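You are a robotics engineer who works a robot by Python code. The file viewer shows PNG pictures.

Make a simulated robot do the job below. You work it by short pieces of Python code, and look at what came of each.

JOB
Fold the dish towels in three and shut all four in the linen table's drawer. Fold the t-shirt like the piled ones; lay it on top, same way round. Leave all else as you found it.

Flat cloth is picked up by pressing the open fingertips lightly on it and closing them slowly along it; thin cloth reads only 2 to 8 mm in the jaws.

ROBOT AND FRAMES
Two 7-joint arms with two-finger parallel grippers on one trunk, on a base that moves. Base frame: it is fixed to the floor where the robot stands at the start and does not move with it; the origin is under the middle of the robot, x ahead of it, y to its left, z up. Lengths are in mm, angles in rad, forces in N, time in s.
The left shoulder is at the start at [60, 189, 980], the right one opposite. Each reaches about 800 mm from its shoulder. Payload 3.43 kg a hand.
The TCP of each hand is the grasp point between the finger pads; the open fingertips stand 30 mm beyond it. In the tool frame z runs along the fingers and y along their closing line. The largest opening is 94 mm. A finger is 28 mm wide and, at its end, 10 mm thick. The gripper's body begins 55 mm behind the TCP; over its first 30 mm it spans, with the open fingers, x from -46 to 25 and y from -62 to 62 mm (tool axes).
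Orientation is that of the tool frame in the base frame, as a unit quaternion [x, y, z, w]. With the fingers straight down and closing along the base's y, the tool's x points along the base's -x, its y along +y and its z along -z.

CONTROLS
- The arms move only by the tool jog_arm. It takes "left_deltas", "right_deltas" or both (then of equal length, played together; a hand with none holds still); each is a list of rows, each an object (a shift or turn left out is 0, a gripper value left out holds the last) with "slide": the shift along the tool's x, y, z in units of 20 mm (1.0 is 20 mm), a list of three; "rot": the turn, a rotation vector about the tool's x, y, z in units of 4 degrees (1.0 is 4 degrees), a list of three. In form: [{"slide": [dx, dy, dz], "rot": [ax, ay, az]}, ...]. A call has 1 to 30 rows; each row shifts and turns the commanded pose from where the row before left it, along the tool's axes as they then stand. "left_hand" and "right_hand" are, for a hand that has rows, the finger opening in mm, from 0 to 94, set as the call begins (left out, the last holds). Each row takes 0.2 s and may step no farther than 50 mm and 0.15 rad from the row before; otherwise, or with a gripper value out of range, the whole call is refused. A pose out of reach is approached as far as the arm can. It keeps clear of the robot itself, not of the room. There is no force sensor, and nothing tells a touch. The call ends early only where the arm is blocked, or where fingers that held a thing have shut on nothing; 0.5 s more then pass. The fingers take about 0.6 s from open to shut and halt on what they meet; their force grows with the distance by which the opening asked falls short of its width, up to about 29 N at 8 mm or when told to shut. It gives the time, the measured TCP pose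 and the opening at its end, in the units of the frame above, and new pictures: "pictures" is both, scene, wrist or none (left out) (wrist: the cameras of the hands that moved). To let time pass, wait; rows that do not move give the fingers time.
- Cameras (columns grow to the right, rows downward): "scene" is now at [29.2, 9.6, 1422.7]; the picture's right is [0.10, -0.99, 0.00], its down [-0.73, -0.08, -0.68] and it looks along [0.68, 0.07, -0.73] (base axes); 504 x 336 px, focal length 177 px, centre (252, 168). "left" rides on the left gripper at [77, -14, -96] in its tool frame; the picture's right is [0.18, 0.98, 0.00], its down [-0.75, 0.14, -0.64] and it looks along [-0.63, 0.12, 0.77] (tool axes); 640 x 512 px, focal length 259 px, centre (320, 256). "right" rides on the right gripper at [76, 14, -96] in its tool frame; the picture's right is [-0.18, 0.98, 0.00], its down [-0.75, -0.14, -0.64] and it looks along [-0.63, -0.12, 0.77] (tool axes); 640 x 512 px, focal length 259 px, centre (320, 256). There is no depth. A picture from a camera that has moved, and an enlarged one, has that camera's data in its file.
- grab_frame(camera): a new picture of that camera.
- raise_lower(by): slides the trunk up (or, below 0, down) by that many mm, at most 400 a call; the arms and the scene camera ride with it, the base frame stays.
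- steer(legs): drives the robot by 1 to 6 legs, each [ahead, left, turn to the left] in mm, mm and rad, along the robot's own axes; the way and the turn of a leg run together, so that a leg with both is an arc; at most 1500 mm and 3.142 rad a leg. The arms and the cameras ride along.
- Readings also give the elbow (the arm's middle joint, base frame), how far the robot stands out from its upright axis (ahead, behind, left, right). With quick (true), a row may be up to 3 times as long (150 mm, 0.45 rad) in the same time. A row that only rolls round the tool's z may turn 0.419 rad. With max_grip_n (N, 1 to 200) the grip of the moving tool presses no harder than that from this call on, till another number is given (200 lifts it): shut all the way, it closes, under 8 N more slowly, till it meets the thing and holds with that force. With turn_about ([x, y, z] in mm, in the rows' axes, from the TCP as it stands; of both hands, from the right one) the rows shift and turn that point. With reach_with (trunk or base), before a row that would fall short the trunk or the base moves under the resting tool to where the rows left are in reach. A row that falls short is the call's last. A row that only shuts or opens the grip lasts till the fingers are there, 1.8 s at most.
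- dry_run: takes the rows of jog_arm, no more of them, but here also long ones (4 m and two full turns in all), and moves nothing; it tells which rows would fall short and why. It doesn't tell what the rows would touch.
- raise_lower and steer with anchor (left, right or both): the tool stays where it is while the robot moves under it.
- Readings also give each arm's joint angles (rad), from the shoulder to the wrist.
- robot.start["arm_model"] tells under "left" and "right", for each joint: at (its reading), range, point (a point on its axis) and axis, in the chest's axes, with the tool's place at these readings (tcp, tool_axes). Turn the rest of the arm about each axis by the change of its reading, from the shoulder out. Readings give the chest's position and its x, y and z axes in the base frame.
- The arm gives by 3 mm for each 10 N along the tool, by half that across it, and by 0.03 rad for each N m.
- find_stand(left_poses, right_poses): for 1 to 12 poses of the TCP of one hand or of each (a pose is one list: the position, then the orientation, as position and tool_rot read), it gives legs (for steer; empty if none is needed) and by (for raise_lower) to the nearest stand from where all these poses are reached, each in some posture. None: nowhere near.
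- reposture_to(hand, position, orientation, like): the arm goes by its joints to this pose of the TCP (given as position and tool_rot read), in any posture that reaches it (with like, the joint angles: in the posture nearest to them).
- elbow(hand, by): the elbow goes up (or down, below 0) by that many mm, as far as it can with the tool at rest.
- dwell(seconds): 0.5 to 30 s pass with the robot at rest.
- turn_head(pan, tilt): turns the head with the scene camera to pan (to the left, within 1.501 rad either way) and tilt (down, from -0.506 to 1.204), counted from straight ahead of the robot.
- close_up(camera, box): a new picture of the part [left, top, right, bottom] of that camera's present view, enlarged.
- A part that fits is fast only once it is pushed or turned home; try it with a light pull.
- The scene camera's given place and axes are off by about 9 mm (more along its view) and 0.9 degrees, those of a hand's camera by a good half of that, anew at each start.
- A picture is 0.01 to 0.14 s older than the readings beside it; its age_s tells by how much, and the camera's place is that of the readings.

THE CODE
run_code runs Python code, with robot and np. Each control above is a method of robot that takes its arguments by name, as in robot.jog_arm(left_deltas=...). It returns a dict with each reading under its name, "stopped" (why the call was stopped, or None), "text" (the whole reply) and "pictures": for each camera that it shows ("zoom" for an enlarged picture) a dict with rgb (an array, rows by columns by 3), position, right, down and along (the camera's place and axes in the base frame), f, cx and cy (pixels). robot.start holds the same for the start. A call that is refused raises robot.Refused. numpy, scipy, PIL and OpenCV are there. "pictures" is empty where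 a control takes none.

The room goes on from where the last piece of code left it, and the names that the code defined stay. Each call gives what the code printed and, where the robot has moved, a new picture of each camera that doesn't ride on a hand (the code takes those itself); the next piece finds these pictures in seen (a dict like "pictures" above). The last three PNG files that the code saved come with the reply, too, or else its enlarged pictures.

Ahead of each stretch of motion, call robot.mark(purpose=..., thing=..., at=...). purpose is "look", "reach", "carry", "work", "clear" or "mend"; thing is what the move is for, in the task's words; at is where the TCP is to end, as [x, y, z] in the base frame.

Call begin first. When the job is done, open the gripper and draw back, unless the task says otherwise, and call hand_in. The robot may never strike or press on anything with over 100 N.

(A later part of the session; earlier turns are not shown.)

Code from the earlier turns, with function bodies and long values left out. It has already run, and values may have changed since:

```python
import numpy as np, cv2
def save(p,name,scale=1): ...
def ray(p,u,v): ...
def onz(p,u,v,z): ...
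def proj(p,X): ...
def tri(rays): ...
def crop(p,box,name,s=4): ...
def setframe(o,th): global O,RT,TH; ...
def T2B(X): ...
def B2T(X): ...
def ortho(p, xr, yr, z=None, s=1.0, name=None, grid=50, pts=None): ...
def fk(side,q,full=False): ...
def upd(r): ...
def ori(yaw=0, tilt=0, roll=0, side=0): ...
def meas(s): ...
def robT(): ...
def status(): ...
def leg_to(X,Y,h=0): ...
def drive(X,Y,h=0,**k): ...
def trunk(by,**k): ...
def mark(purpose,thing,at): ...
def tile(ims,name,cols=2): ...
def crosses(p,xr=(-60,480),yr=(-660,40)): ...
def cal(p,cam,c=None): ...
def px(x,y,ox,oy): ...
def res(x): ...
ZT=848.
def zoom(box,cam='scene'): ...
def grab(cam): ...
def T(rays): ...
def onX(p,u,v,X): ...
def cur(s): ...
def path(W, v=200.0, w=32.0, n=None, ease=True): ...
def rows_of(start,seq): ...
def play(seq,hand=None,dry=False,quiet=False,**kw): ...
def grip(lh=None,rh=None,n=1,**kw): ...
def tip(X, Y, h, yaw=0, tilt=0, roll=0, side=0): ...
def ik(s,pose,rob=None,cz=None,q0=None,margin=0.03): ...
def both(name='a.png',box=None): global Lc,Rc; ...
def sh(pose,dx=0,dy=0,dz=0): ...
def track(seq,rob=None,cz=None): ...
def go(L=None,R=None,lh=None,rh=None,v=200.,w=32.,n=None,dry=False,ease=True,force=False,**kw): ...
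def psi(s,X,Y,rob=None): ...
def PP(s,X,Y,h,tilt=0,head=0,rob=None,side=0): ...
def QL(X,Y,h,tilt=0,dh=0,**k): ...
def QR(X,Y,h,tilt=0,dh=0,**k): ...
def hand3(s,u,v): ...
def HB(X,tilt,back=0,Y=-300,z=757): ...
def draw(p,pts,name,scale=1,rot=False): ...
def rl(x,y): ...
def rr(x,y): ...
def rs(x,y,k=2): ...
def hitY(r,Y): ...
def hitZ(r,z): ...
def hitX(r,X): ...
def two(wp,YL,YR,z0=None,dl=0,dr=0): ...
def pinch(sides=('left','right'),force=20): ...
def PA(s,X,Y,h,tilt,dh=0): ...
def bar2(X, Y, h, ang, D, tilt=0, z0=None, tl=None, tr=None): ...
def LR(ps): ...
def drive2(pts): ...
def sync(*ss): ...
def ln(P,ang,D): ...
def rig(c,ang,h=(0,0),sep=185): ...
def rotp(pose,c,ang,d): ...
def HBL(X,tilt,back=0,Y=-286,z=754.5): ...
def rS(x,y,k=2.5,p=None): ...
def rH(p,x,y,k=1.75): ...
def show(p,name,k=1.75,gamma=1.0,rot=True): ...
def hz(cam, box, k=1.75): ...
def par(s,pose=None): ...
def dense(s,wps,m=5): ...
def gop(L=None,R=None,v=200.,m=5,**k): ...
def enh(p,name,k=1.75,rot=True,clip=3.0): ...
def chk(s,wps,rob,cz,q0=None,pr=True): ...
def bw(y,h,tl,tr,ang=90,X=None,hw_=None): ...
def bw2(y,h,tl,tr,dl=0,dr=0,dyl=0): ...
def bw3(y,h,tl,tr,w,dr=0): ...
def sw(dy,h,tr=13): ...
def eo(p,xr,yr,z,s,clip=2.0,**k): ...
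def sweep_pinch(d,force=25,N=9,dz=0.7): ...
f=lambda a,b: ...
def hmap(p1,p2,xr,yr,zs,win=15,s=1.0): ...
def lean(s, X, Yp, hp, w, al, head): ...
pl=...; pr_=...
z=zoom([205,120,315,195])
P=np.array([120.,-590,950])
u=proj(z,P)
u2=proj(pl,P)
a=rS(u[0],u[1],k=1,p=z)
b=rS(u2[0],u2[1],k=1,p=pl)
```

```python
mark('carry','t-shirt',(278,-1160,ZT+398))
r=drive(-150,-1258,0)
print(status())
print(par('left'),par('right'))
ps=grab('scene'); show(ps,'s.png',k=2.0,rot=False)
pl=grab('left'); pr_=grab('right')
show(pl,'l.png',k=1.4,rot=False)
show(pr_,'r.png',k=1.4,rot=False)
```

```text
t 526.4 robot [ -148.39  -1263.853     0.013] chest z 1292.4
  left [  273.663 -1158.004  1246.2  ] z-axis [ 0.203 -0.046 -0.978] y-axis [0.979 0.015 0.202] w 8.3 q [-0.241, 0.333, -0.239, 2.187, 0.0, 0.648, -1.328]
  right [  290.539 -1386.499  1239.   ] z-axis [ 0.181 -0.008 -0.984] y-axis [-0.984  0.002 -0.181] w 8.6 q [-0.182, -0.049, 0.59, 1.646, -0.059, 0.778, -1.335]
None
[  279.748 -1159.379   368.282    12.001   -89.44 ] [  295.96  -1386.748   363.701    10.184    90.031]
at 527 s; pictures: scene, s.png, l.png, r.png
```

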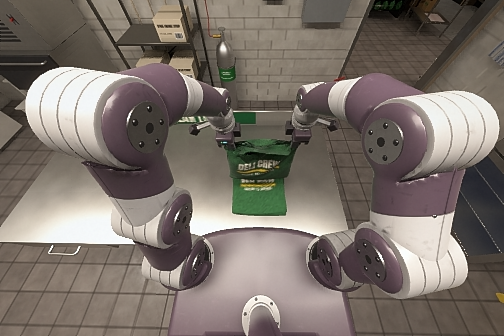

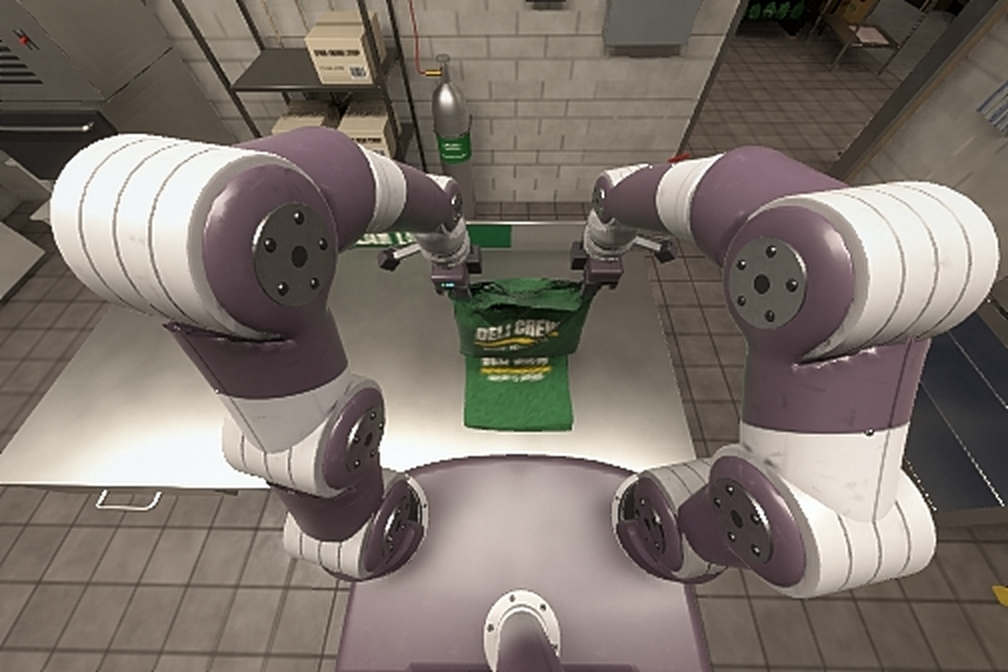

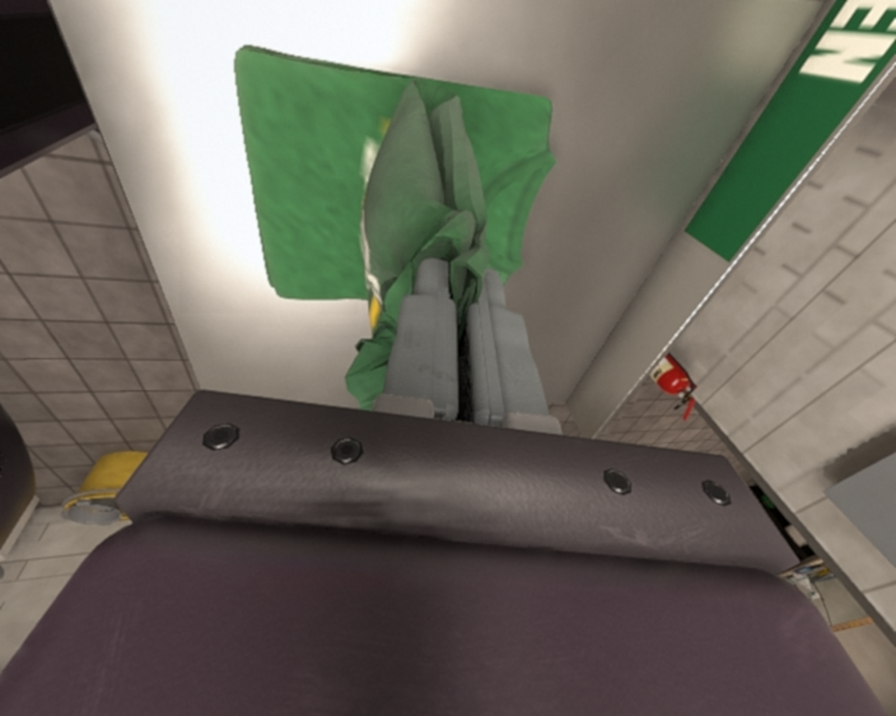

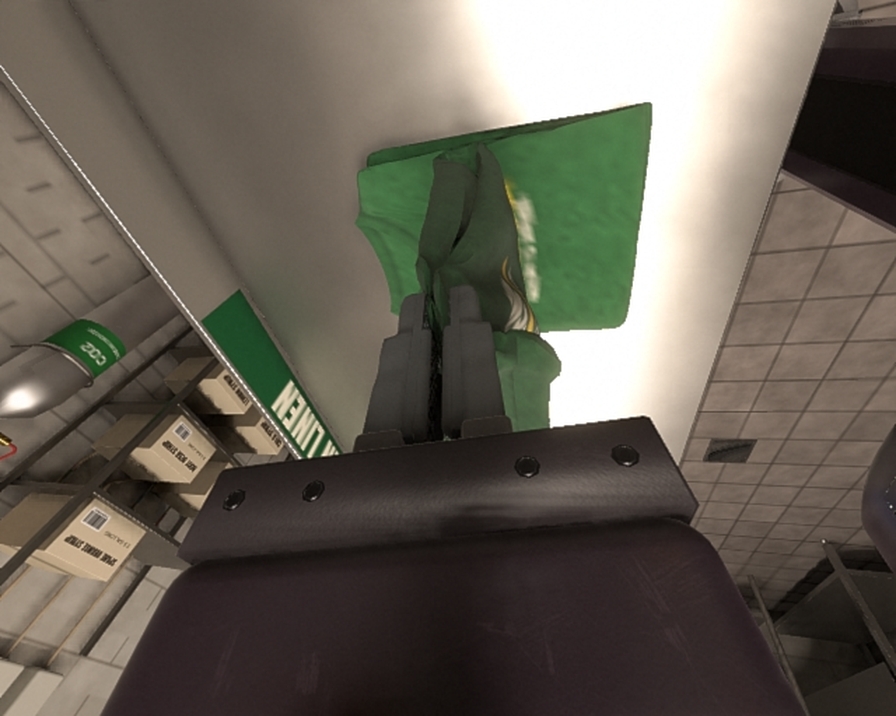

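```python
z=zoom([205,130,315,230]); show(z,'z.png',k=2.0,rot=False)
print('NL',T([rS(239,53,k=1.4,p=pl), rS(623,325,k=1.4,p=pr_)]))
print('NR',T([rS(277,296,k=1.4,p=pl), rS(651,105,k=1.4,p=pr_)]))
for nm,p,uv in [('NL',pl,(239,53)),('FL',pl,(550,99)),('collarL',pl,(555,158)),('NR',pr_,(651,105)),('FR',pr_,(358,171)),('collarR',pr_,(357,224))]:
    print(nm,[hitZ(rS(*uv,k=1.4,p=p),zz).round() for zz in (875,885)])
a=hz('left',[130,10,450,266]); 
print(type(a))
```

```text
NL (array([  146.274, -1141.876,   891.083]), array([0.8, 0.8]))
NR (array([  148.09 , -1399.201,   890.795]), array([0., 0.]))
NL [array([  142., -1144.,   875.]), array([  144., -1143.,   885.])]
FL [array([  453., -1125.,   875.]), array([  448., -1124.,   885.])]
collarL [array([  484., -1181.,   875.]), array([  479., -1178.,   885.])]
NR [array([  144., -1397.,   875.]), array([  147., -1398.,   885.])]
FR [array([  469., -1387.,   875.]), array([  465., -1388.,   885.])]
collarR [array([  495., -1324.,   875.]), array([  490., -1327.,   885.])]
<class 'dict'>
at 528 s; pictures: z.png
```

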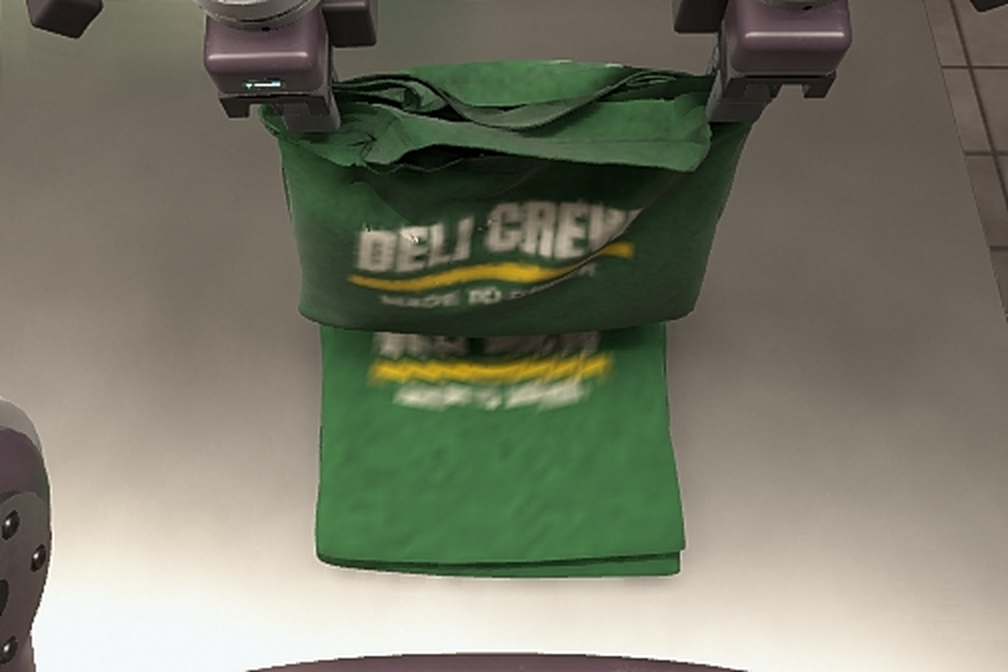

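```python
print('BL',T([rS(300,315,k=2,p=z), rS(413,82,k=1.4,p=pl)]))
print('BR',T([rS(693,314,k=2,p=z), rS(483,145,k=1.4,p=pr_)]))
print('pile NL',T([rS(317,553,k=2,p=z), rS(239,53,k=1.4,p=pl)]),'NR',T([rS(685,548,k=2,p=z), rS(651,105,k=1.4,p=pr_)]))
for X in (270,285,300): print('mid',hitX(rS(500,335,k=2,p=z),X))
a=hz('left',[230,30,400,166]); show(a,'l.png',k=1.3,rot=False)
b=hz('right',[250,80,420,216]); show(b,'r.png',k=1.3,rot=False)
```

```text
BL (array([  286.619, -1123.649,   978.166]), array([1.5, 1.5]))
BR (array([  301.134, -1405.191,   960.872]), array([1.4, 1.4]))
pile NL (array([  143.248, -1139.399,   887.579]), array([3.3, 3.3])) NR (array([  148.393, -1398.898,   891.127]), array([0.4, 0.4]))
mid [  270.    -1265.137   981.007]
mid [  285.    -1265.85    952.912]
mid [  300.    -1266.562   924.818]
at 528 s; pictures: l.png, r.png
```

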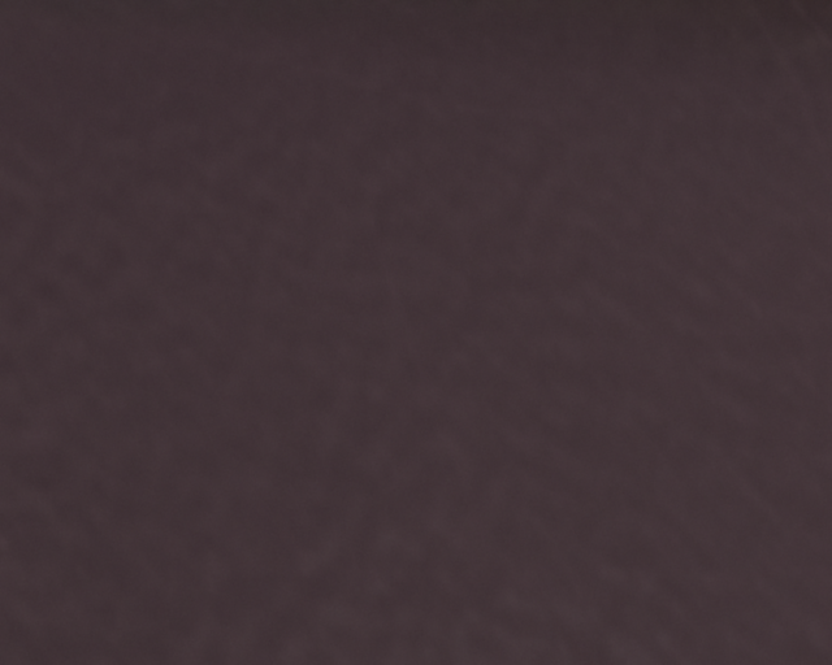

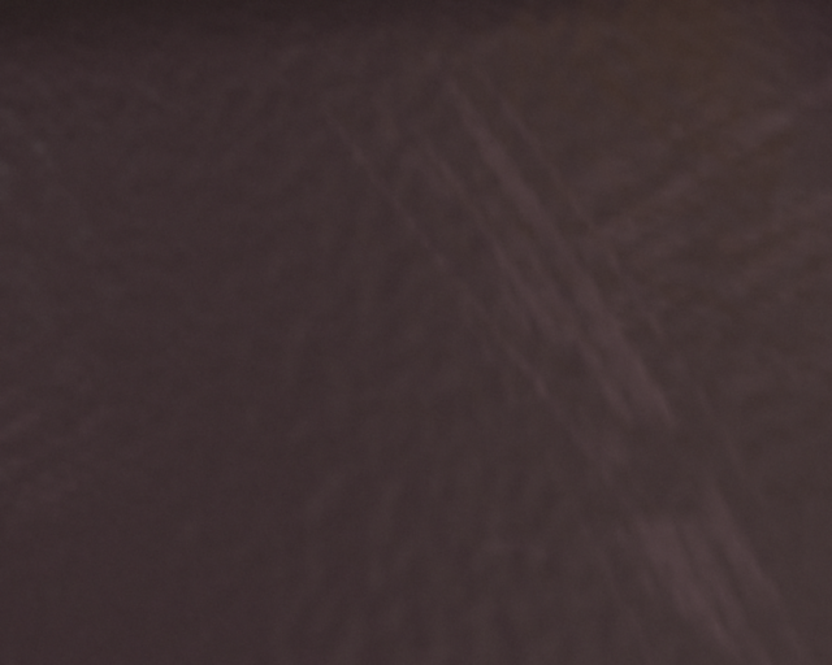

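```python
def bar(X,h,t,cy=-1276,hw=121,sk=0.,dh=0.):
    # hands along Y; sk = skew in degrees (ccw), dh = left lower by dh
    l,r=bw(cy,h,t,t,ang=sk,X=X,hw_=hw)
    l=list(l); r=list(r); l[2]-=dh/2; r[2]+=dh/2
    return tuple(l),tuple(r)
pairs=[bar(215,352,10,cy=-1275,hw=118,sk=2,dh=4),bar(146,332,8,hw=121,sk=1,dh=8)]
Ls=[p[0] for p in pairs]; Rs=[p[1] for p in pairs]
print(Ls,Rs)
ok=gop(L=Ls,R=Rs,v=100,dry=True)
if ok:
    mark('carry','t-shirt',(146,-1155,ZT+360))
    r=gop(L=Ls,R=Rs,v=100)
    print(status())
    pl=grab('left'); pr_=grab('right')
    z=zoom([190,150,330,245]); show(z,'z.png',k=2.0,rot=False)
    show(pl,'l.png',k=1.4,rot=False)
    show(pr_,'r.png',k=1.4,rot=False)
```

```text
[(np.float64(210.88185938910487), np.float64(-1157.0718824117466), 350.0, 10, -88), (np.float64(143.8882588210887), np.float64(-1155.0184288860767), 328.0, 8, -89)] [(np.float64(219.11814061089513), np.float64(-1392.9281175882534), 354.0, 10, 92), (np.float64(148.1117411789113), np.float64(-1396.9815711139233), 336.0, 8, 91)]
dry 9 rows: every row is in reach
left j5 [0. 0. 0. 0. 0. 0. 0. 0. 0.] 
   j6 [0.6 0.6 0.6 0.6 0.5 0.5 0.5 0.5 0.5] 
   end [-0.345  0.006 -0.037  2.566  0.002  0.468 -1.223  0.   ]
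right j5 [-0. -0. -0. -0. -0. -0. -0. -0. -0.] 
   j6 [0.8 0.7 0.7 0.7 0.7 0.6 0.6 0.6 0.6] 
   end [-0.221 -0.314  0.43   2.317 -0.001  0.57  -1.353  0.   ]
t=530.5 left at [  140.922 -1153.532  1205.5  ] err [ 0.979  0.121 -0.782] rot err [-0.2 -0.1  0.2] w 8.1
t=530.5 right at [  145.187 -1397.301  1212.   ] err [1.139 0.64  0.236] rot err [-0.1  0.  -0.2] w 8.6
t 530.5 robot [ -148.363 -1263.714     0.013] chest z 1289.9
  left [  140.922 -1153.532  1205.5  ] z-axis [ 0.134 -0.049 -0.99 ] y-axis [0.991 0.024 0.133] w 8.1 q [-0.347, 0.024, -0.079, 2.58, 0.005, 0.473, -1.218]
  right [  145.187 -1397.301  1212.   ] z-axis [ 0.135  0.031 -0.99 ] y-axis [-0.991 -0.011 -0.136] w 8.6 q [-0.215, -0.183, 0.215, 2.431, 0.002, 0.541, -1.361]
None
at 531 s; pictures: scene, z.png, l.png, r.png
```

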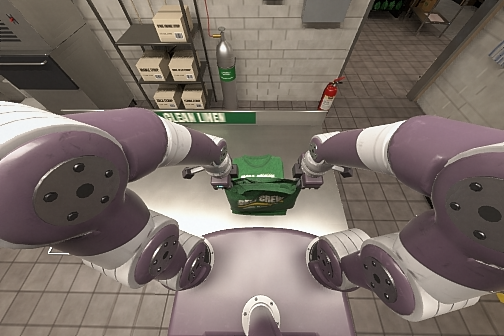

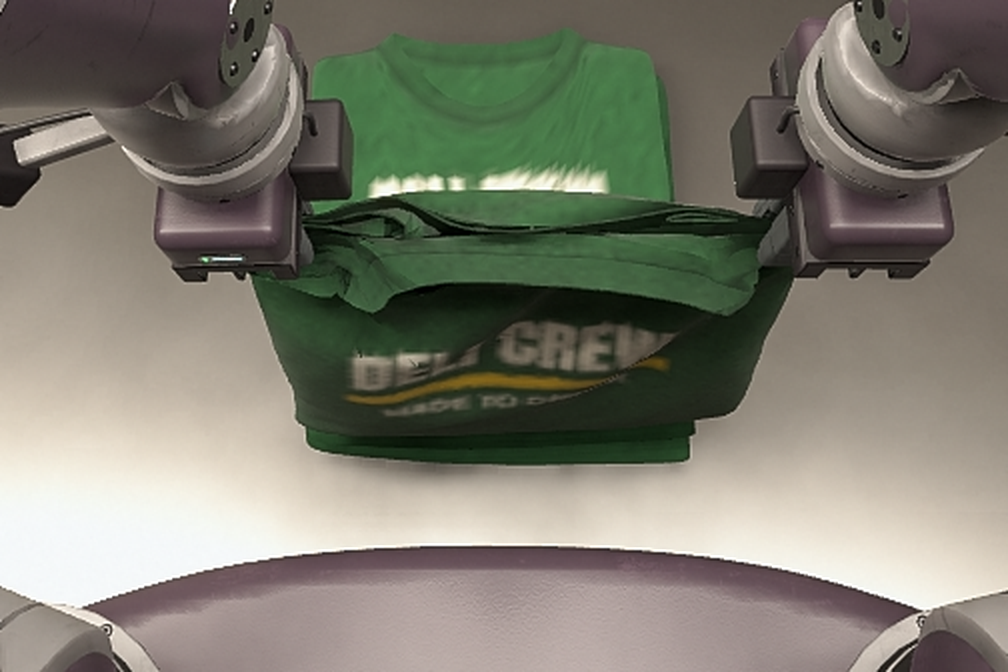

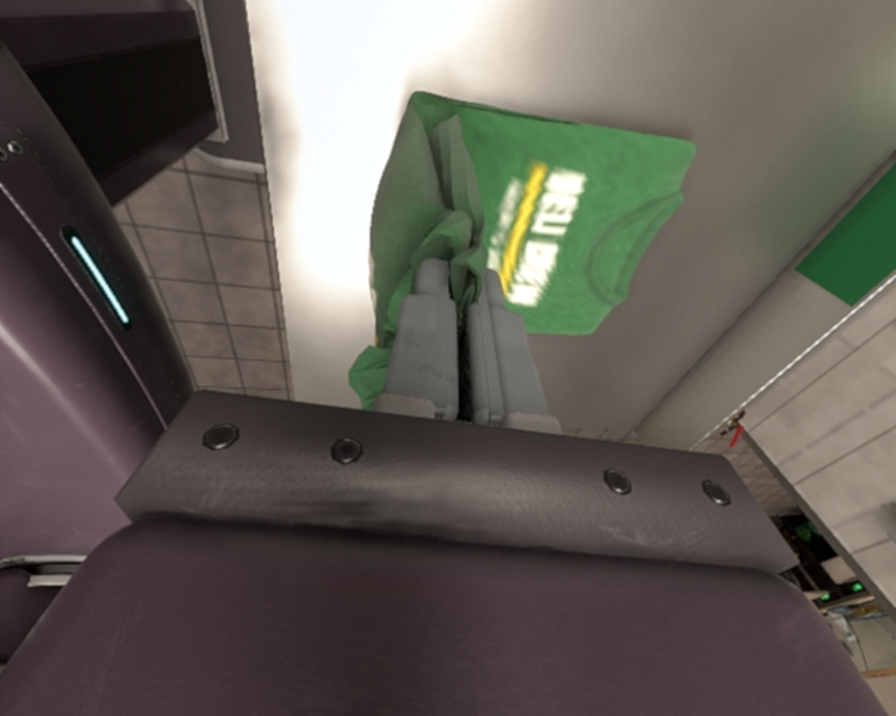

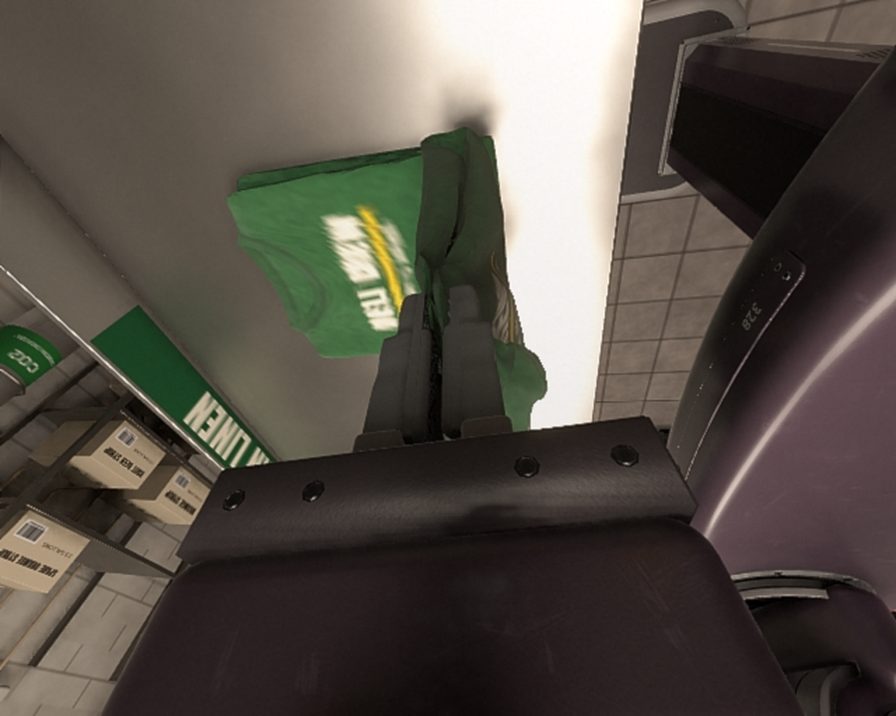

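```python
print('BL',T([rS(297,424,k=2,p=z), rS(413,108,k=1.4,p=pl)]))
print('BR',T([rS(733,413,k=2,p=z), rS(470,127,k=1.4,p=pr_)]))
print('FL',T([rS(316,62,k=2,p=z), rS(694,143,k=1.4,p=pl)]))
print('FR',T([rS(648,52,k=2,p=z), rS(229,197,k=1.4,p=pr_)]), T([rS(596,333,k=1.4,p=pl), rS(229,197,k=1.4,p=pr_)]))
print('collarL',T([rS(394,35,k=2,p=z), rS(683,197,k=1.4,p=pl)]))
print('collarR',T([rS(572,29,k=2,p=z), rS(238,240,k=1.4,p=pr_)]))
for X in (135,145,155): print('mid',hitX(rS(500,436,k=2,p=z),X))
a=zoom([250,40,420,176],'left'); show(a,'l.png',k=1.3,rot=False)
b=zoom([250,70,420,206],'right'); show(b,'r.png',k=1.3,rot=False)
```

```text
BL (array([  135.759, -1137.678,   940.681]), array([2., 2.]))
BR (array([  154.185, -1419.362,   918.462]), array([0.5, 0.5]))
FL (array([  445.936, -1121.287,   889.308]), array([4.8, 4.8]))
FR (array([  464.078, -1387.353,   885.013]), array([3., 3.])) (array([  462.065, -1387.226,   888.17 ]), array([3.4, 3.4]))
collarL (array([  493.682, -1180.563,   863.721]), array([3.6, 3.6]))
collarR (array([  499.814, -1328.275,   867.943]), array([2.5, 2.5]))
mid [  135.    -1266.462   920.713]
mid [  145.    -1267.229   890.15 ]
mid [  155.    -1267.996   859.588]
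at 531 s; pictures: l.png, r.png
```

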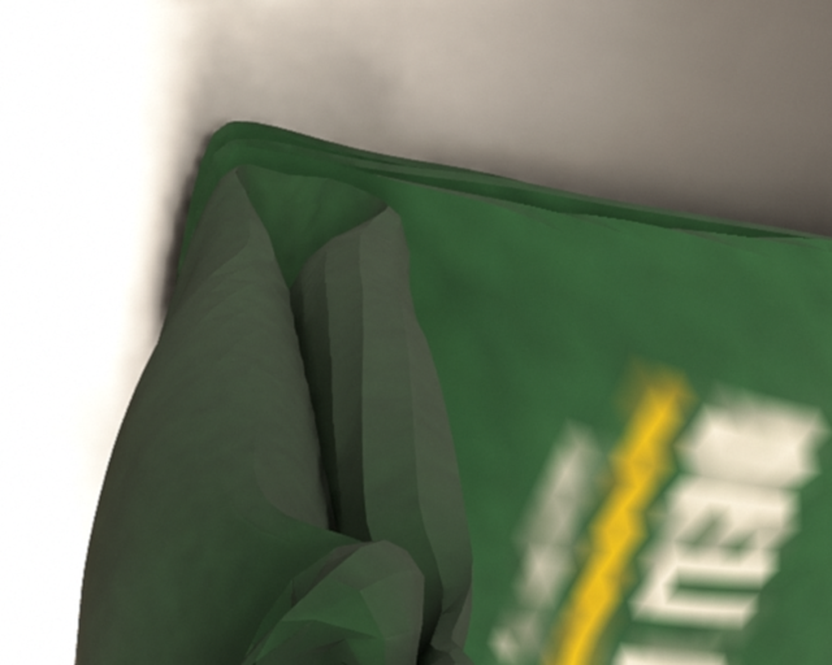

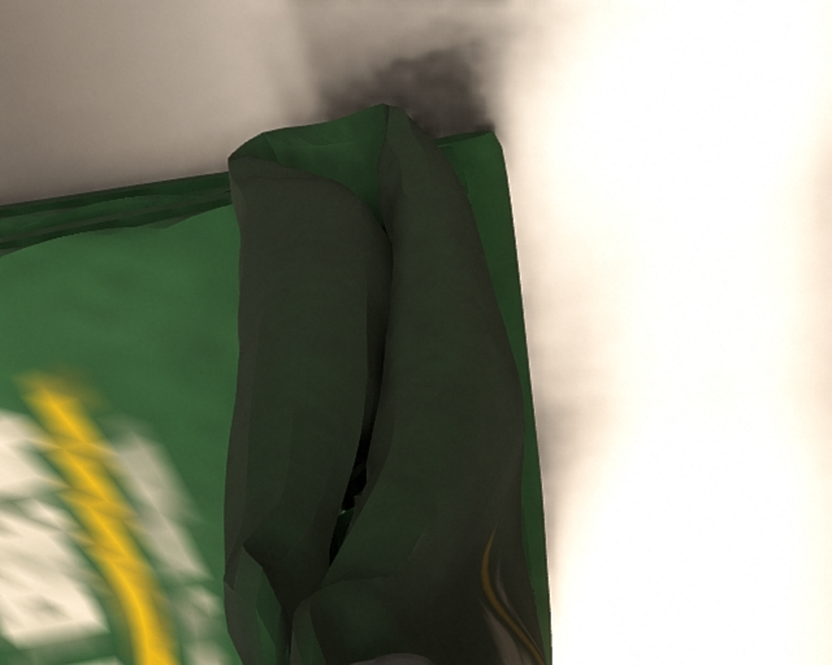

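```python
pairs=[bar(136,314,7,cy=-1270,sk=0.5,dh=10),bar(136,299,6,cy=-1269,sk=0.5,dh=12),bar(152,287,5,cy=-1268,sk=0.5,dh=12),bar(187,268,4,cy=-1267,sk=1,dh=11),bar(228,240,2,cy=-1265,sk=1.5,dh=9),bar(285,187,0,cy=-1263,sk=2,dh=7)]
Ls=[p[0] for p in pairs]; Rs=[p[1] for p in pairs]
ok=gop(L=Ls,R=Rs,v=85,dry=True)
if ok:
    mark('carry','t-shirt',(281,-1142,ZT+214))
    r=gop(L=Ls,R=Rs,v=85)
    print(status())
    pl=grab('left'); pr_=grab('right')
    z=zoom([200,140,326,224]); show(z,'z.png',k=2.0,rot=False)
    show(pl,'l.png',k=1.4,rot=False)
    show(pr_,'r.png',k=1.4,rot=False)
```

```text
dry 15 rows: every row is in reach
left j5 [0. 0. 0. 0. 0. 0. 0. 0. 0. 0. 0. 0. 0. 0. 0.] 
   j6 [0.5 0.4 0.3 0.3 0.3 0.3 0.3 0.3 0.4 0.4 0.4 0.4 0.4 0.4 0.4] 
   end [-0.194  0.687  0.098  1.953  0.002  0.405 -1.357  0.   ]
right j5 [-0. -0. -0. -0. -0. -0. -0. -0. -0. -0. -0. -0. -0. -0. -0.] 
   j6 [0.5 0.5 0.4 0.4 0.4 0.4 0.4 0.4 0.4 0.4 0.4 0.4 0.4 0.4 0.5] 
   end [-0.168  0.572  0.302  1.815 -0.001  0.453 -1.424  0.   ]
t=534.9 left at [  281.885 -1141.591  1061.1  ] err [ 1.108  0.483 -0.4  ] rot err [-0.1 -0.2  0.2] w 8.1
t=534.9 right at [  290.547 -1383.115  1066.   ] err [ 1.324  0.811 -0.2  ] rot err [ 0.  -0.  -0.2] w 8.6
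t 534.9 robot [ -148.363 -1263.714     0.013] chest z 1287.9
  left [  281.885 -1141.591  1061.1  ] z-axis [ 0.004 -0.002 -1.   ] y-axis [0.999 0.038 0.003] w 8.1 q [-0.195, 0.689, 0.072, 1.972, 0.0, 0.403, -1.347]
  right [  290.547 -1383.115  1066.   ] z-axis [ 0.  0. -1.] y-axis [-0.999 -0.032  0.   ] w 8.6 q [-0.166, 0.559, 0.312, 1.808, 0.0, 0.461, -1.426]
None
at 535 s; pictures: scene, z.png, l.png, r.png
```

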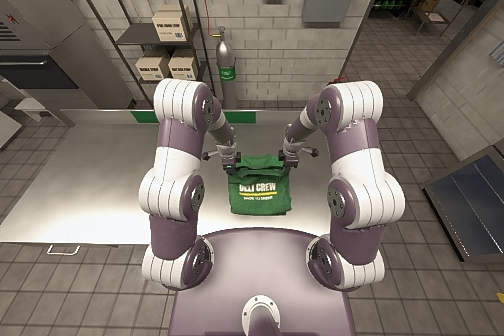

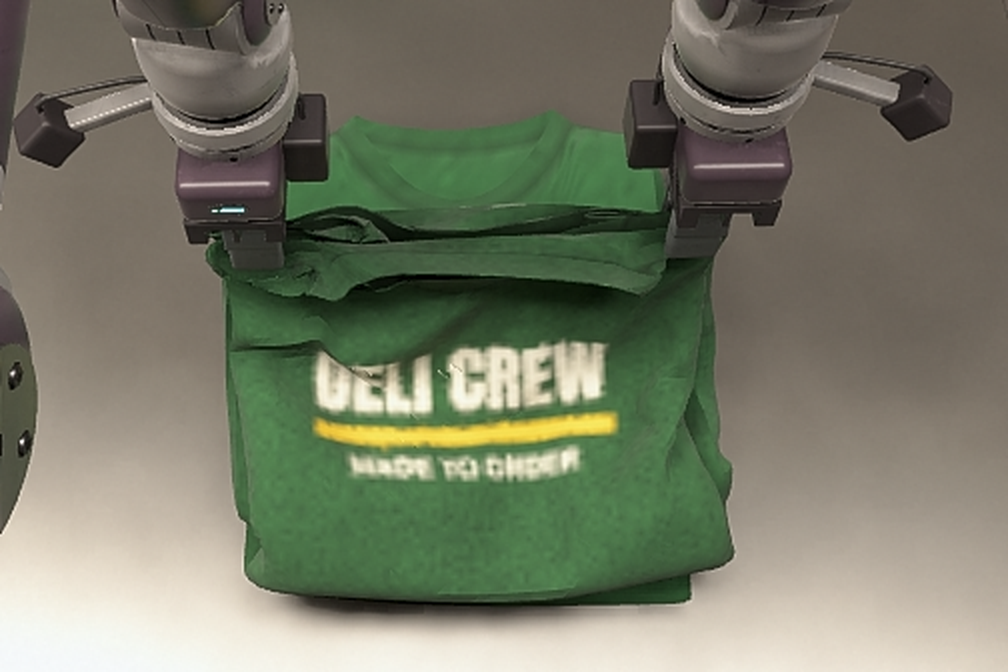

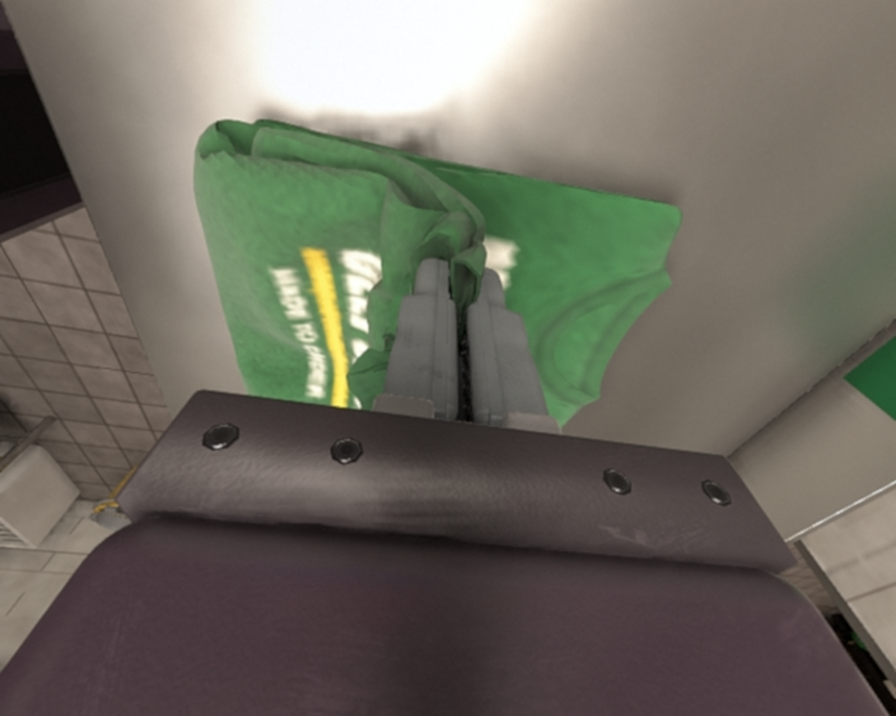

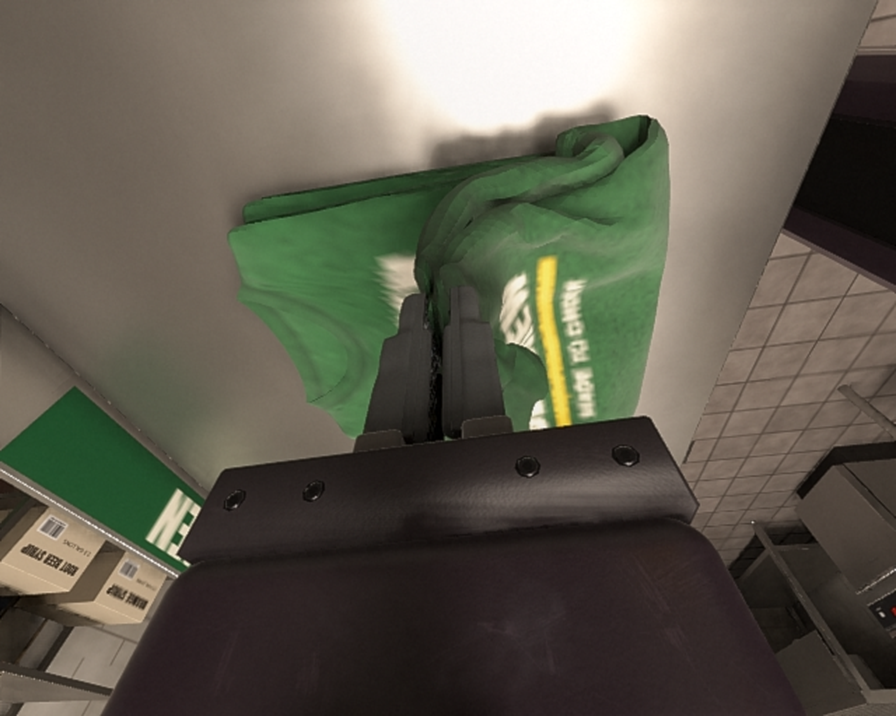

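```python
print('NL',T([rS(246,575,k=2,p=z), rS(200,145,k=1.4,p=pl)]))
print('NR',T([rS(733,555,k=2,p=z), rS(657,120,k=1.4,p=pr_)]))
print('pile NR',hitZ(rS(691,600,k=2,p=z),862))
print('pile FL',hitZ(rS(680,209,k=1.4,p=pl),885),'FR',hitZ(rS(230,236,k=1.4,p=pr_),885))
a=zoom([110,60,350,252],'left'); show(a,'l.png',k=1.4,rot=False)
b=zoom([280,50,500,226],'right'); show(b,'r.png',k=1.4,rot=False)
```

```text
NL (array([  133.513, -1139.44 ,   922.659]), array([5.1, 5.1]))
NR (array([  153.016, -1417.794,   906.378]), array([0.2, 0.2]))
pile NR [  139.694 -1398.75    862.   ]
pile FL [  446.636 -1122.226   885.   ] FR [  461.809 -1387.069   885.   ]
at 535 s; pictures: l.png, r.png
```

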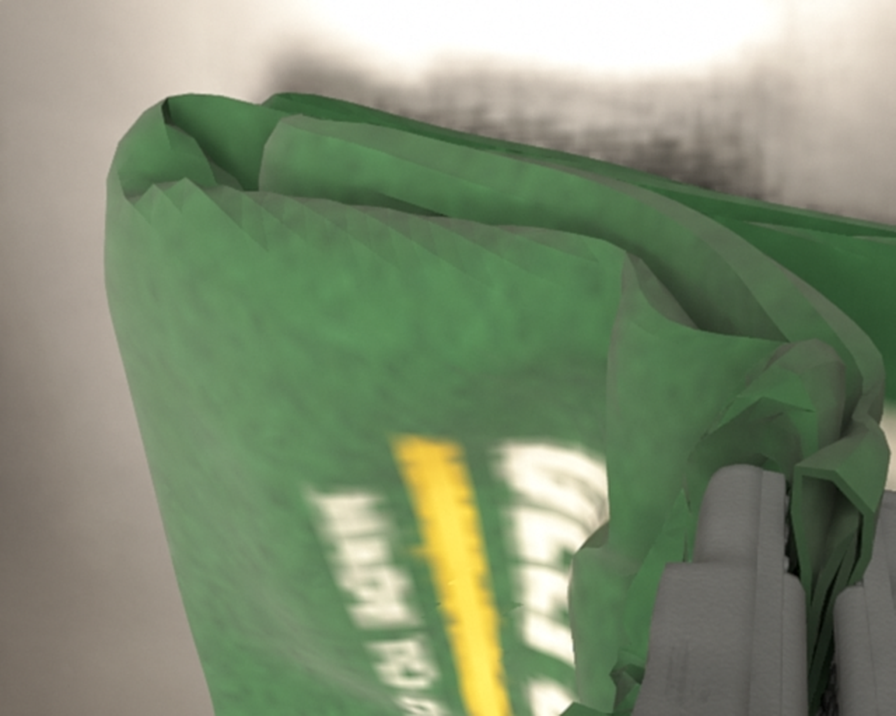

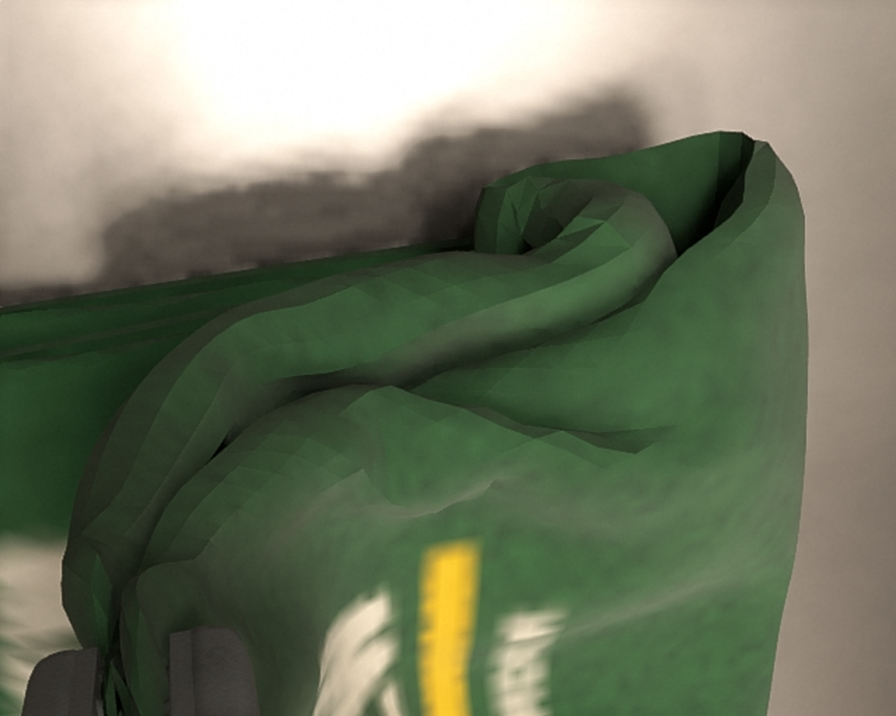

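```python
print([ (j['range']) for j in robot.start['arm_model']['left']['joints']] if 'joints' in robot.start['arm_model']['left'] else robot.start['arm_model']['left'].keys())
pairs=[bar(228,250,0,cy=-1263,sk=1.5,dh=8),bar(168,305,0,cy=-1262,sk=0.5,dh=10),bar(138,328,0,cy=-1262,sk=0,dh=10),bar(120,331,0,cy=-1262,sk=-0.5,dh=10)]
Ls=[p[0] for p in pairs]; Rs=[p[1] for p in pairs]
ok=gop(L=Ls,R=Rs,v=110,dry=True)
if ok:
    mark('mend','t-shirt',(121,-1141,ZT+356))
    r=gop(L=Ls,R=Rs,v=110)
    print(status())
    pl=grab('left'); pr_=grab('right')
    z=zoom([190,150,330,245]); show(z,'z.png',k=2.0,rot=False)
    a=zoom([220,20,420,180],'left'); show(a,'l.png',k=1.3,rot=False)
    b=zoom([220,50,420,210],'right'); show(b,'r.png',k=1.3,rot=False)
```

```text
dict_keys(['at', 'range', 'point', 'axis', 'slides', 'tcp', 'tool_axes'])
dry 12 rows: every row is in reach
left j5 [0. 0. 0. 0. 0. 0. 0. 0. 0. 0. 0. 0.] 
   j6 [0.4 0.4 0.4 0.4 0.5 0.5 0.5 0.5 0.6 0.6 0.6 0.6] 
   end [-0.319  0.001 -0.016  2.525  0.001  0.633 -1.274  0.   ]
right j5 [-0. -0. -0. -0. -0. -0. -0. -0. -0. -0. -0. -0.] 
   j6 [0.5 0.5 0.5 0.5 0.5 0.5 0.6 0.6 0.6 0.7 0.7 0.7] 
   end [-0.316 -0.17   0.212  2.403 -0.     0.697 -1.233  0.   ]
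t=538.0 left at [  121.789 -1140.389  1203.2  ] err [ 0.733  0.616 -0.8  ] rot err [0.  0.  0.1] w 8.1
t=538.0 right at [  119.802 -1382.227  1211.6  ] err [ 0.858  0.769 -0.1  ] rot err [ 0.1 -0.1  0.2] w 8.6
t 538.0 robot [ -148.363 -1263.714     0.013] chest z 1293.0
  left [  121.789 -1140.389  1203.2  ] z-axis [ 0.  0. -1.] y-axis [ 1.    -0.007  0.   ] w 8.1 q [-0.323, -0.024, 0.066, 2.484, -0.002, 0.616, -1.264]
  right [  119.802 -1382.227  1211.6  ] z-axis [ 0.001  0.002 -1.   ] y-axis [-1.     0.006 -0.001] w 8.6 q [-0.307, -0.136, 0.183, 2.424, 0.003, 0.668, -1.25]
None
at 539 s; pictures: scene, z.png, l.png, r.png
```

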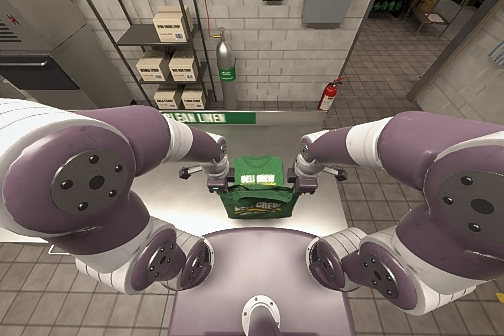

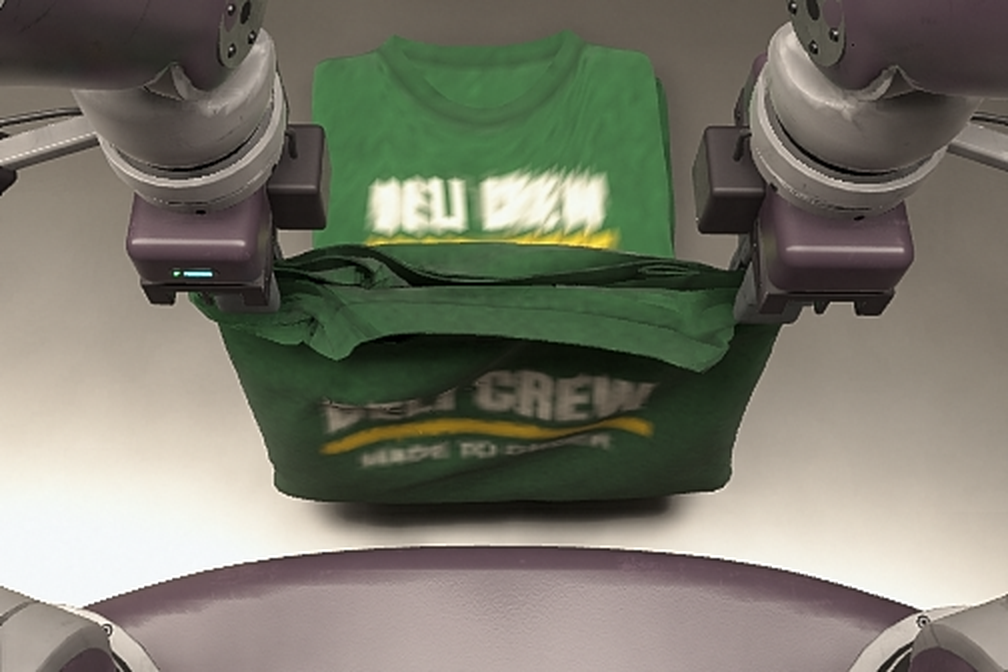

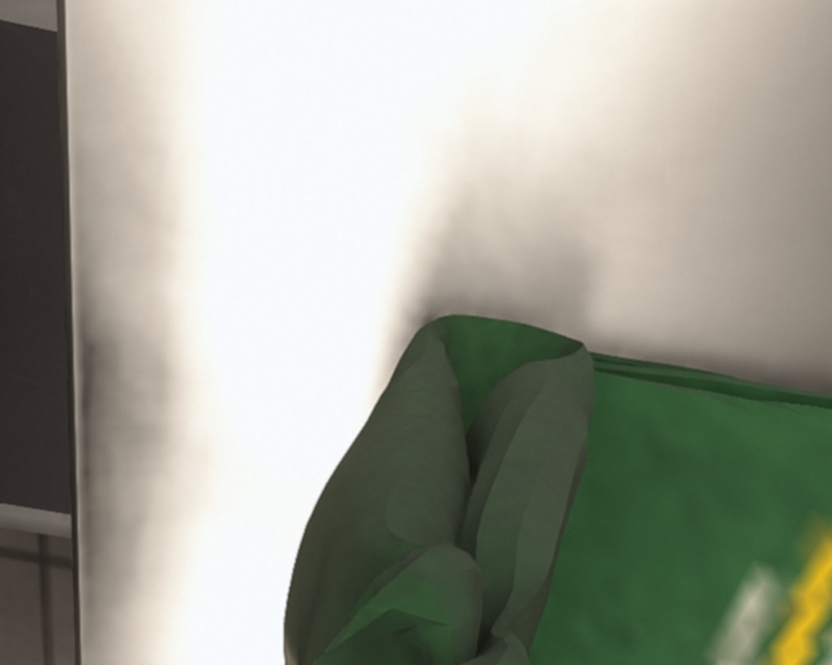

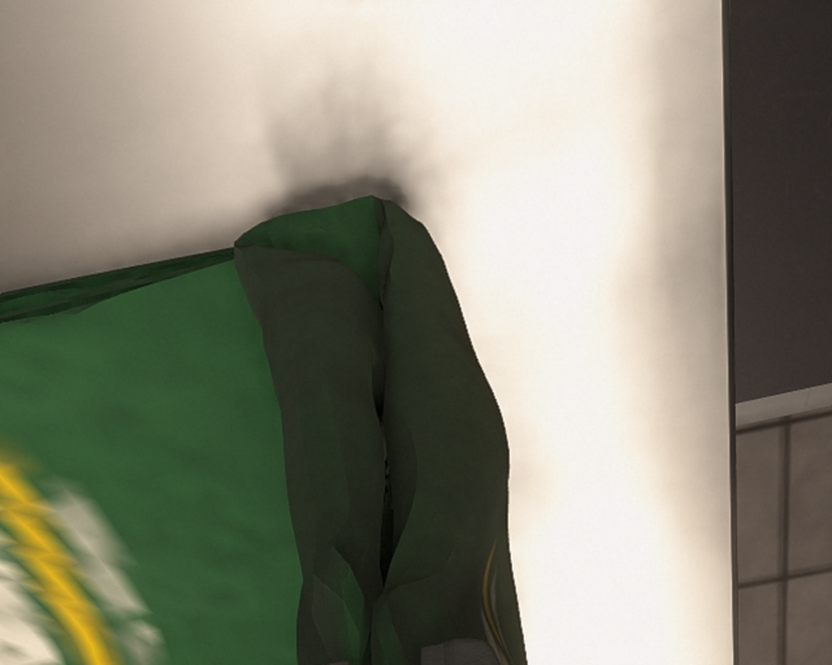

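```python
BL=T([rS(276,489,k=2,p=z), rS(447,316,k=1.3,p=a)]); print('BL',BL)
BR=T([rS(729,486,k=2,p=z), rS(378,197,k=1.3,p=b)]); print('BR',BR)
print('farL',hitY(rS(585,346,k=1.3,p=a),BL[0][1]), hitZ(rS(585,346,k=1.3,p=a),BL[0][2]))
print('farR',hitY(rS(234,246,k=1.3,p=b),BR[0][1]), hitZ(rS(234,246,k=1.3,p=b),BR[0][2]))
```

```text
BL (array([  117.133, -1124.415,   887.063]), array([10.7, 10.7]))
BR (array([  117.771, -1412.649,   900.708]), array([7.2, 7.2]))
farL [  164.872 -1124.415   935.424] [  172.511 -1131.459   887.063]
farR [  164.668 -1412.649   957.523] [  174.757 -1404.157   900.708]
at 539 s; pictures: none, as the robot has not moved
```

```python
pairs=[bar(131,317,0,cy=-1262,sk=0,dh=11),bar(153,300,0,cy=-1262,sk=0,dh=12),bar(190,275,0,cy=-1262,sk=0.5,dh=12),bar(240,237,0,cy=-1261,sk=1,dh=10),bar(295,186,0,cy=-1260,sk=2,dh=7),bar(335,146,0,cy=-1259,sk=2.5,dh=5)]
Ls=[p[0] for p in pairs]; Rs=[p[1] for p in pairs]
ok=gop(L=Ls,R=Rs,v=90,dry=True)
if ok:
    mark('carry','t-shirt',(330,-1138,ZT+174))
    r=gop(L=Ls,R=Rs,v=90)
    print(status())
    pl=grab('left'); pr_=grab('right')
    z=zoom([200,140,326,224]); show(z,'z.png',k=2.0,rot=False)
    show(pl,'l.png',k=1.4,rot=False)
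    show(pr_,'r.png',k=1.4,rot=False)
```

```text
dry 18 rows: every row is in reach
left j5 [0. 0. 0. 0. 0. 0. 0. 0. 0. 0. 0. 0. 0. 0. 0. 0. 0. 0.] 
   j6 [0.6 0.5 0.5 0.5 0.5 0.5 0.4 0.4 0.4 0.4 0.4 0.4 0.4 0.4 0.4 0.4 0.4 0.5] 
   end [-0.164  0.872  0.118  1.697  0.001  0.455 -1.378  0.   ]
right j5 [-0. -0. -0. -0. -0. -0. -0. -0. -0. -0. -0. -0. -0. -0. -0. -0. -0. -0.] 
   j6 [0.6 0.6 0.6 0.5 0.5 0.5 0.5 0.5 0.5 0.5 0.5 0.5 0.5 0.5 0.5 0.5 0.5 0.5] 
   end [-0.156  0.819  0.235  1.592 -0.001  0.497 -1.445  0.   ]
t=544.0 left at [  331.619 -1137.687  1021.4  ] err [ 1.897  0.428 -0.1  ] rot err [-0.3  0.2  0. ] w 8.1
t=544.0 right at [  341.696 -1379.341  1024.4  ] err [1.418 0.544 0.2  ] rot err [ 0.1 -0.1 -0.1] w 8.6
t 544.0 robot [ -148.363 -1263.714     0.013] chest z 1293.1
  left [  331.619 -1137.687  1021.4  ] z-axis [-0.003 -0.005 -1.   ] y-axis [ 0.999  0.044 -0.003] w 8.1 q [-0.164, 0.855, 0.145, 1.679, 0.012, 0.464, -1.384]
  right [  341.696 -1379.341  1024.4  ] z-axis [ 0.001  0.002 -1.   ] y-axis [-0.999 -0.043 -0.001] w 8.6 q [-0.154, 0.803, 0.257, 1.581, 0.003, 0.497, -1.452]
None
at 544 s; pictures: scene, z.png, l.png, r.png
```

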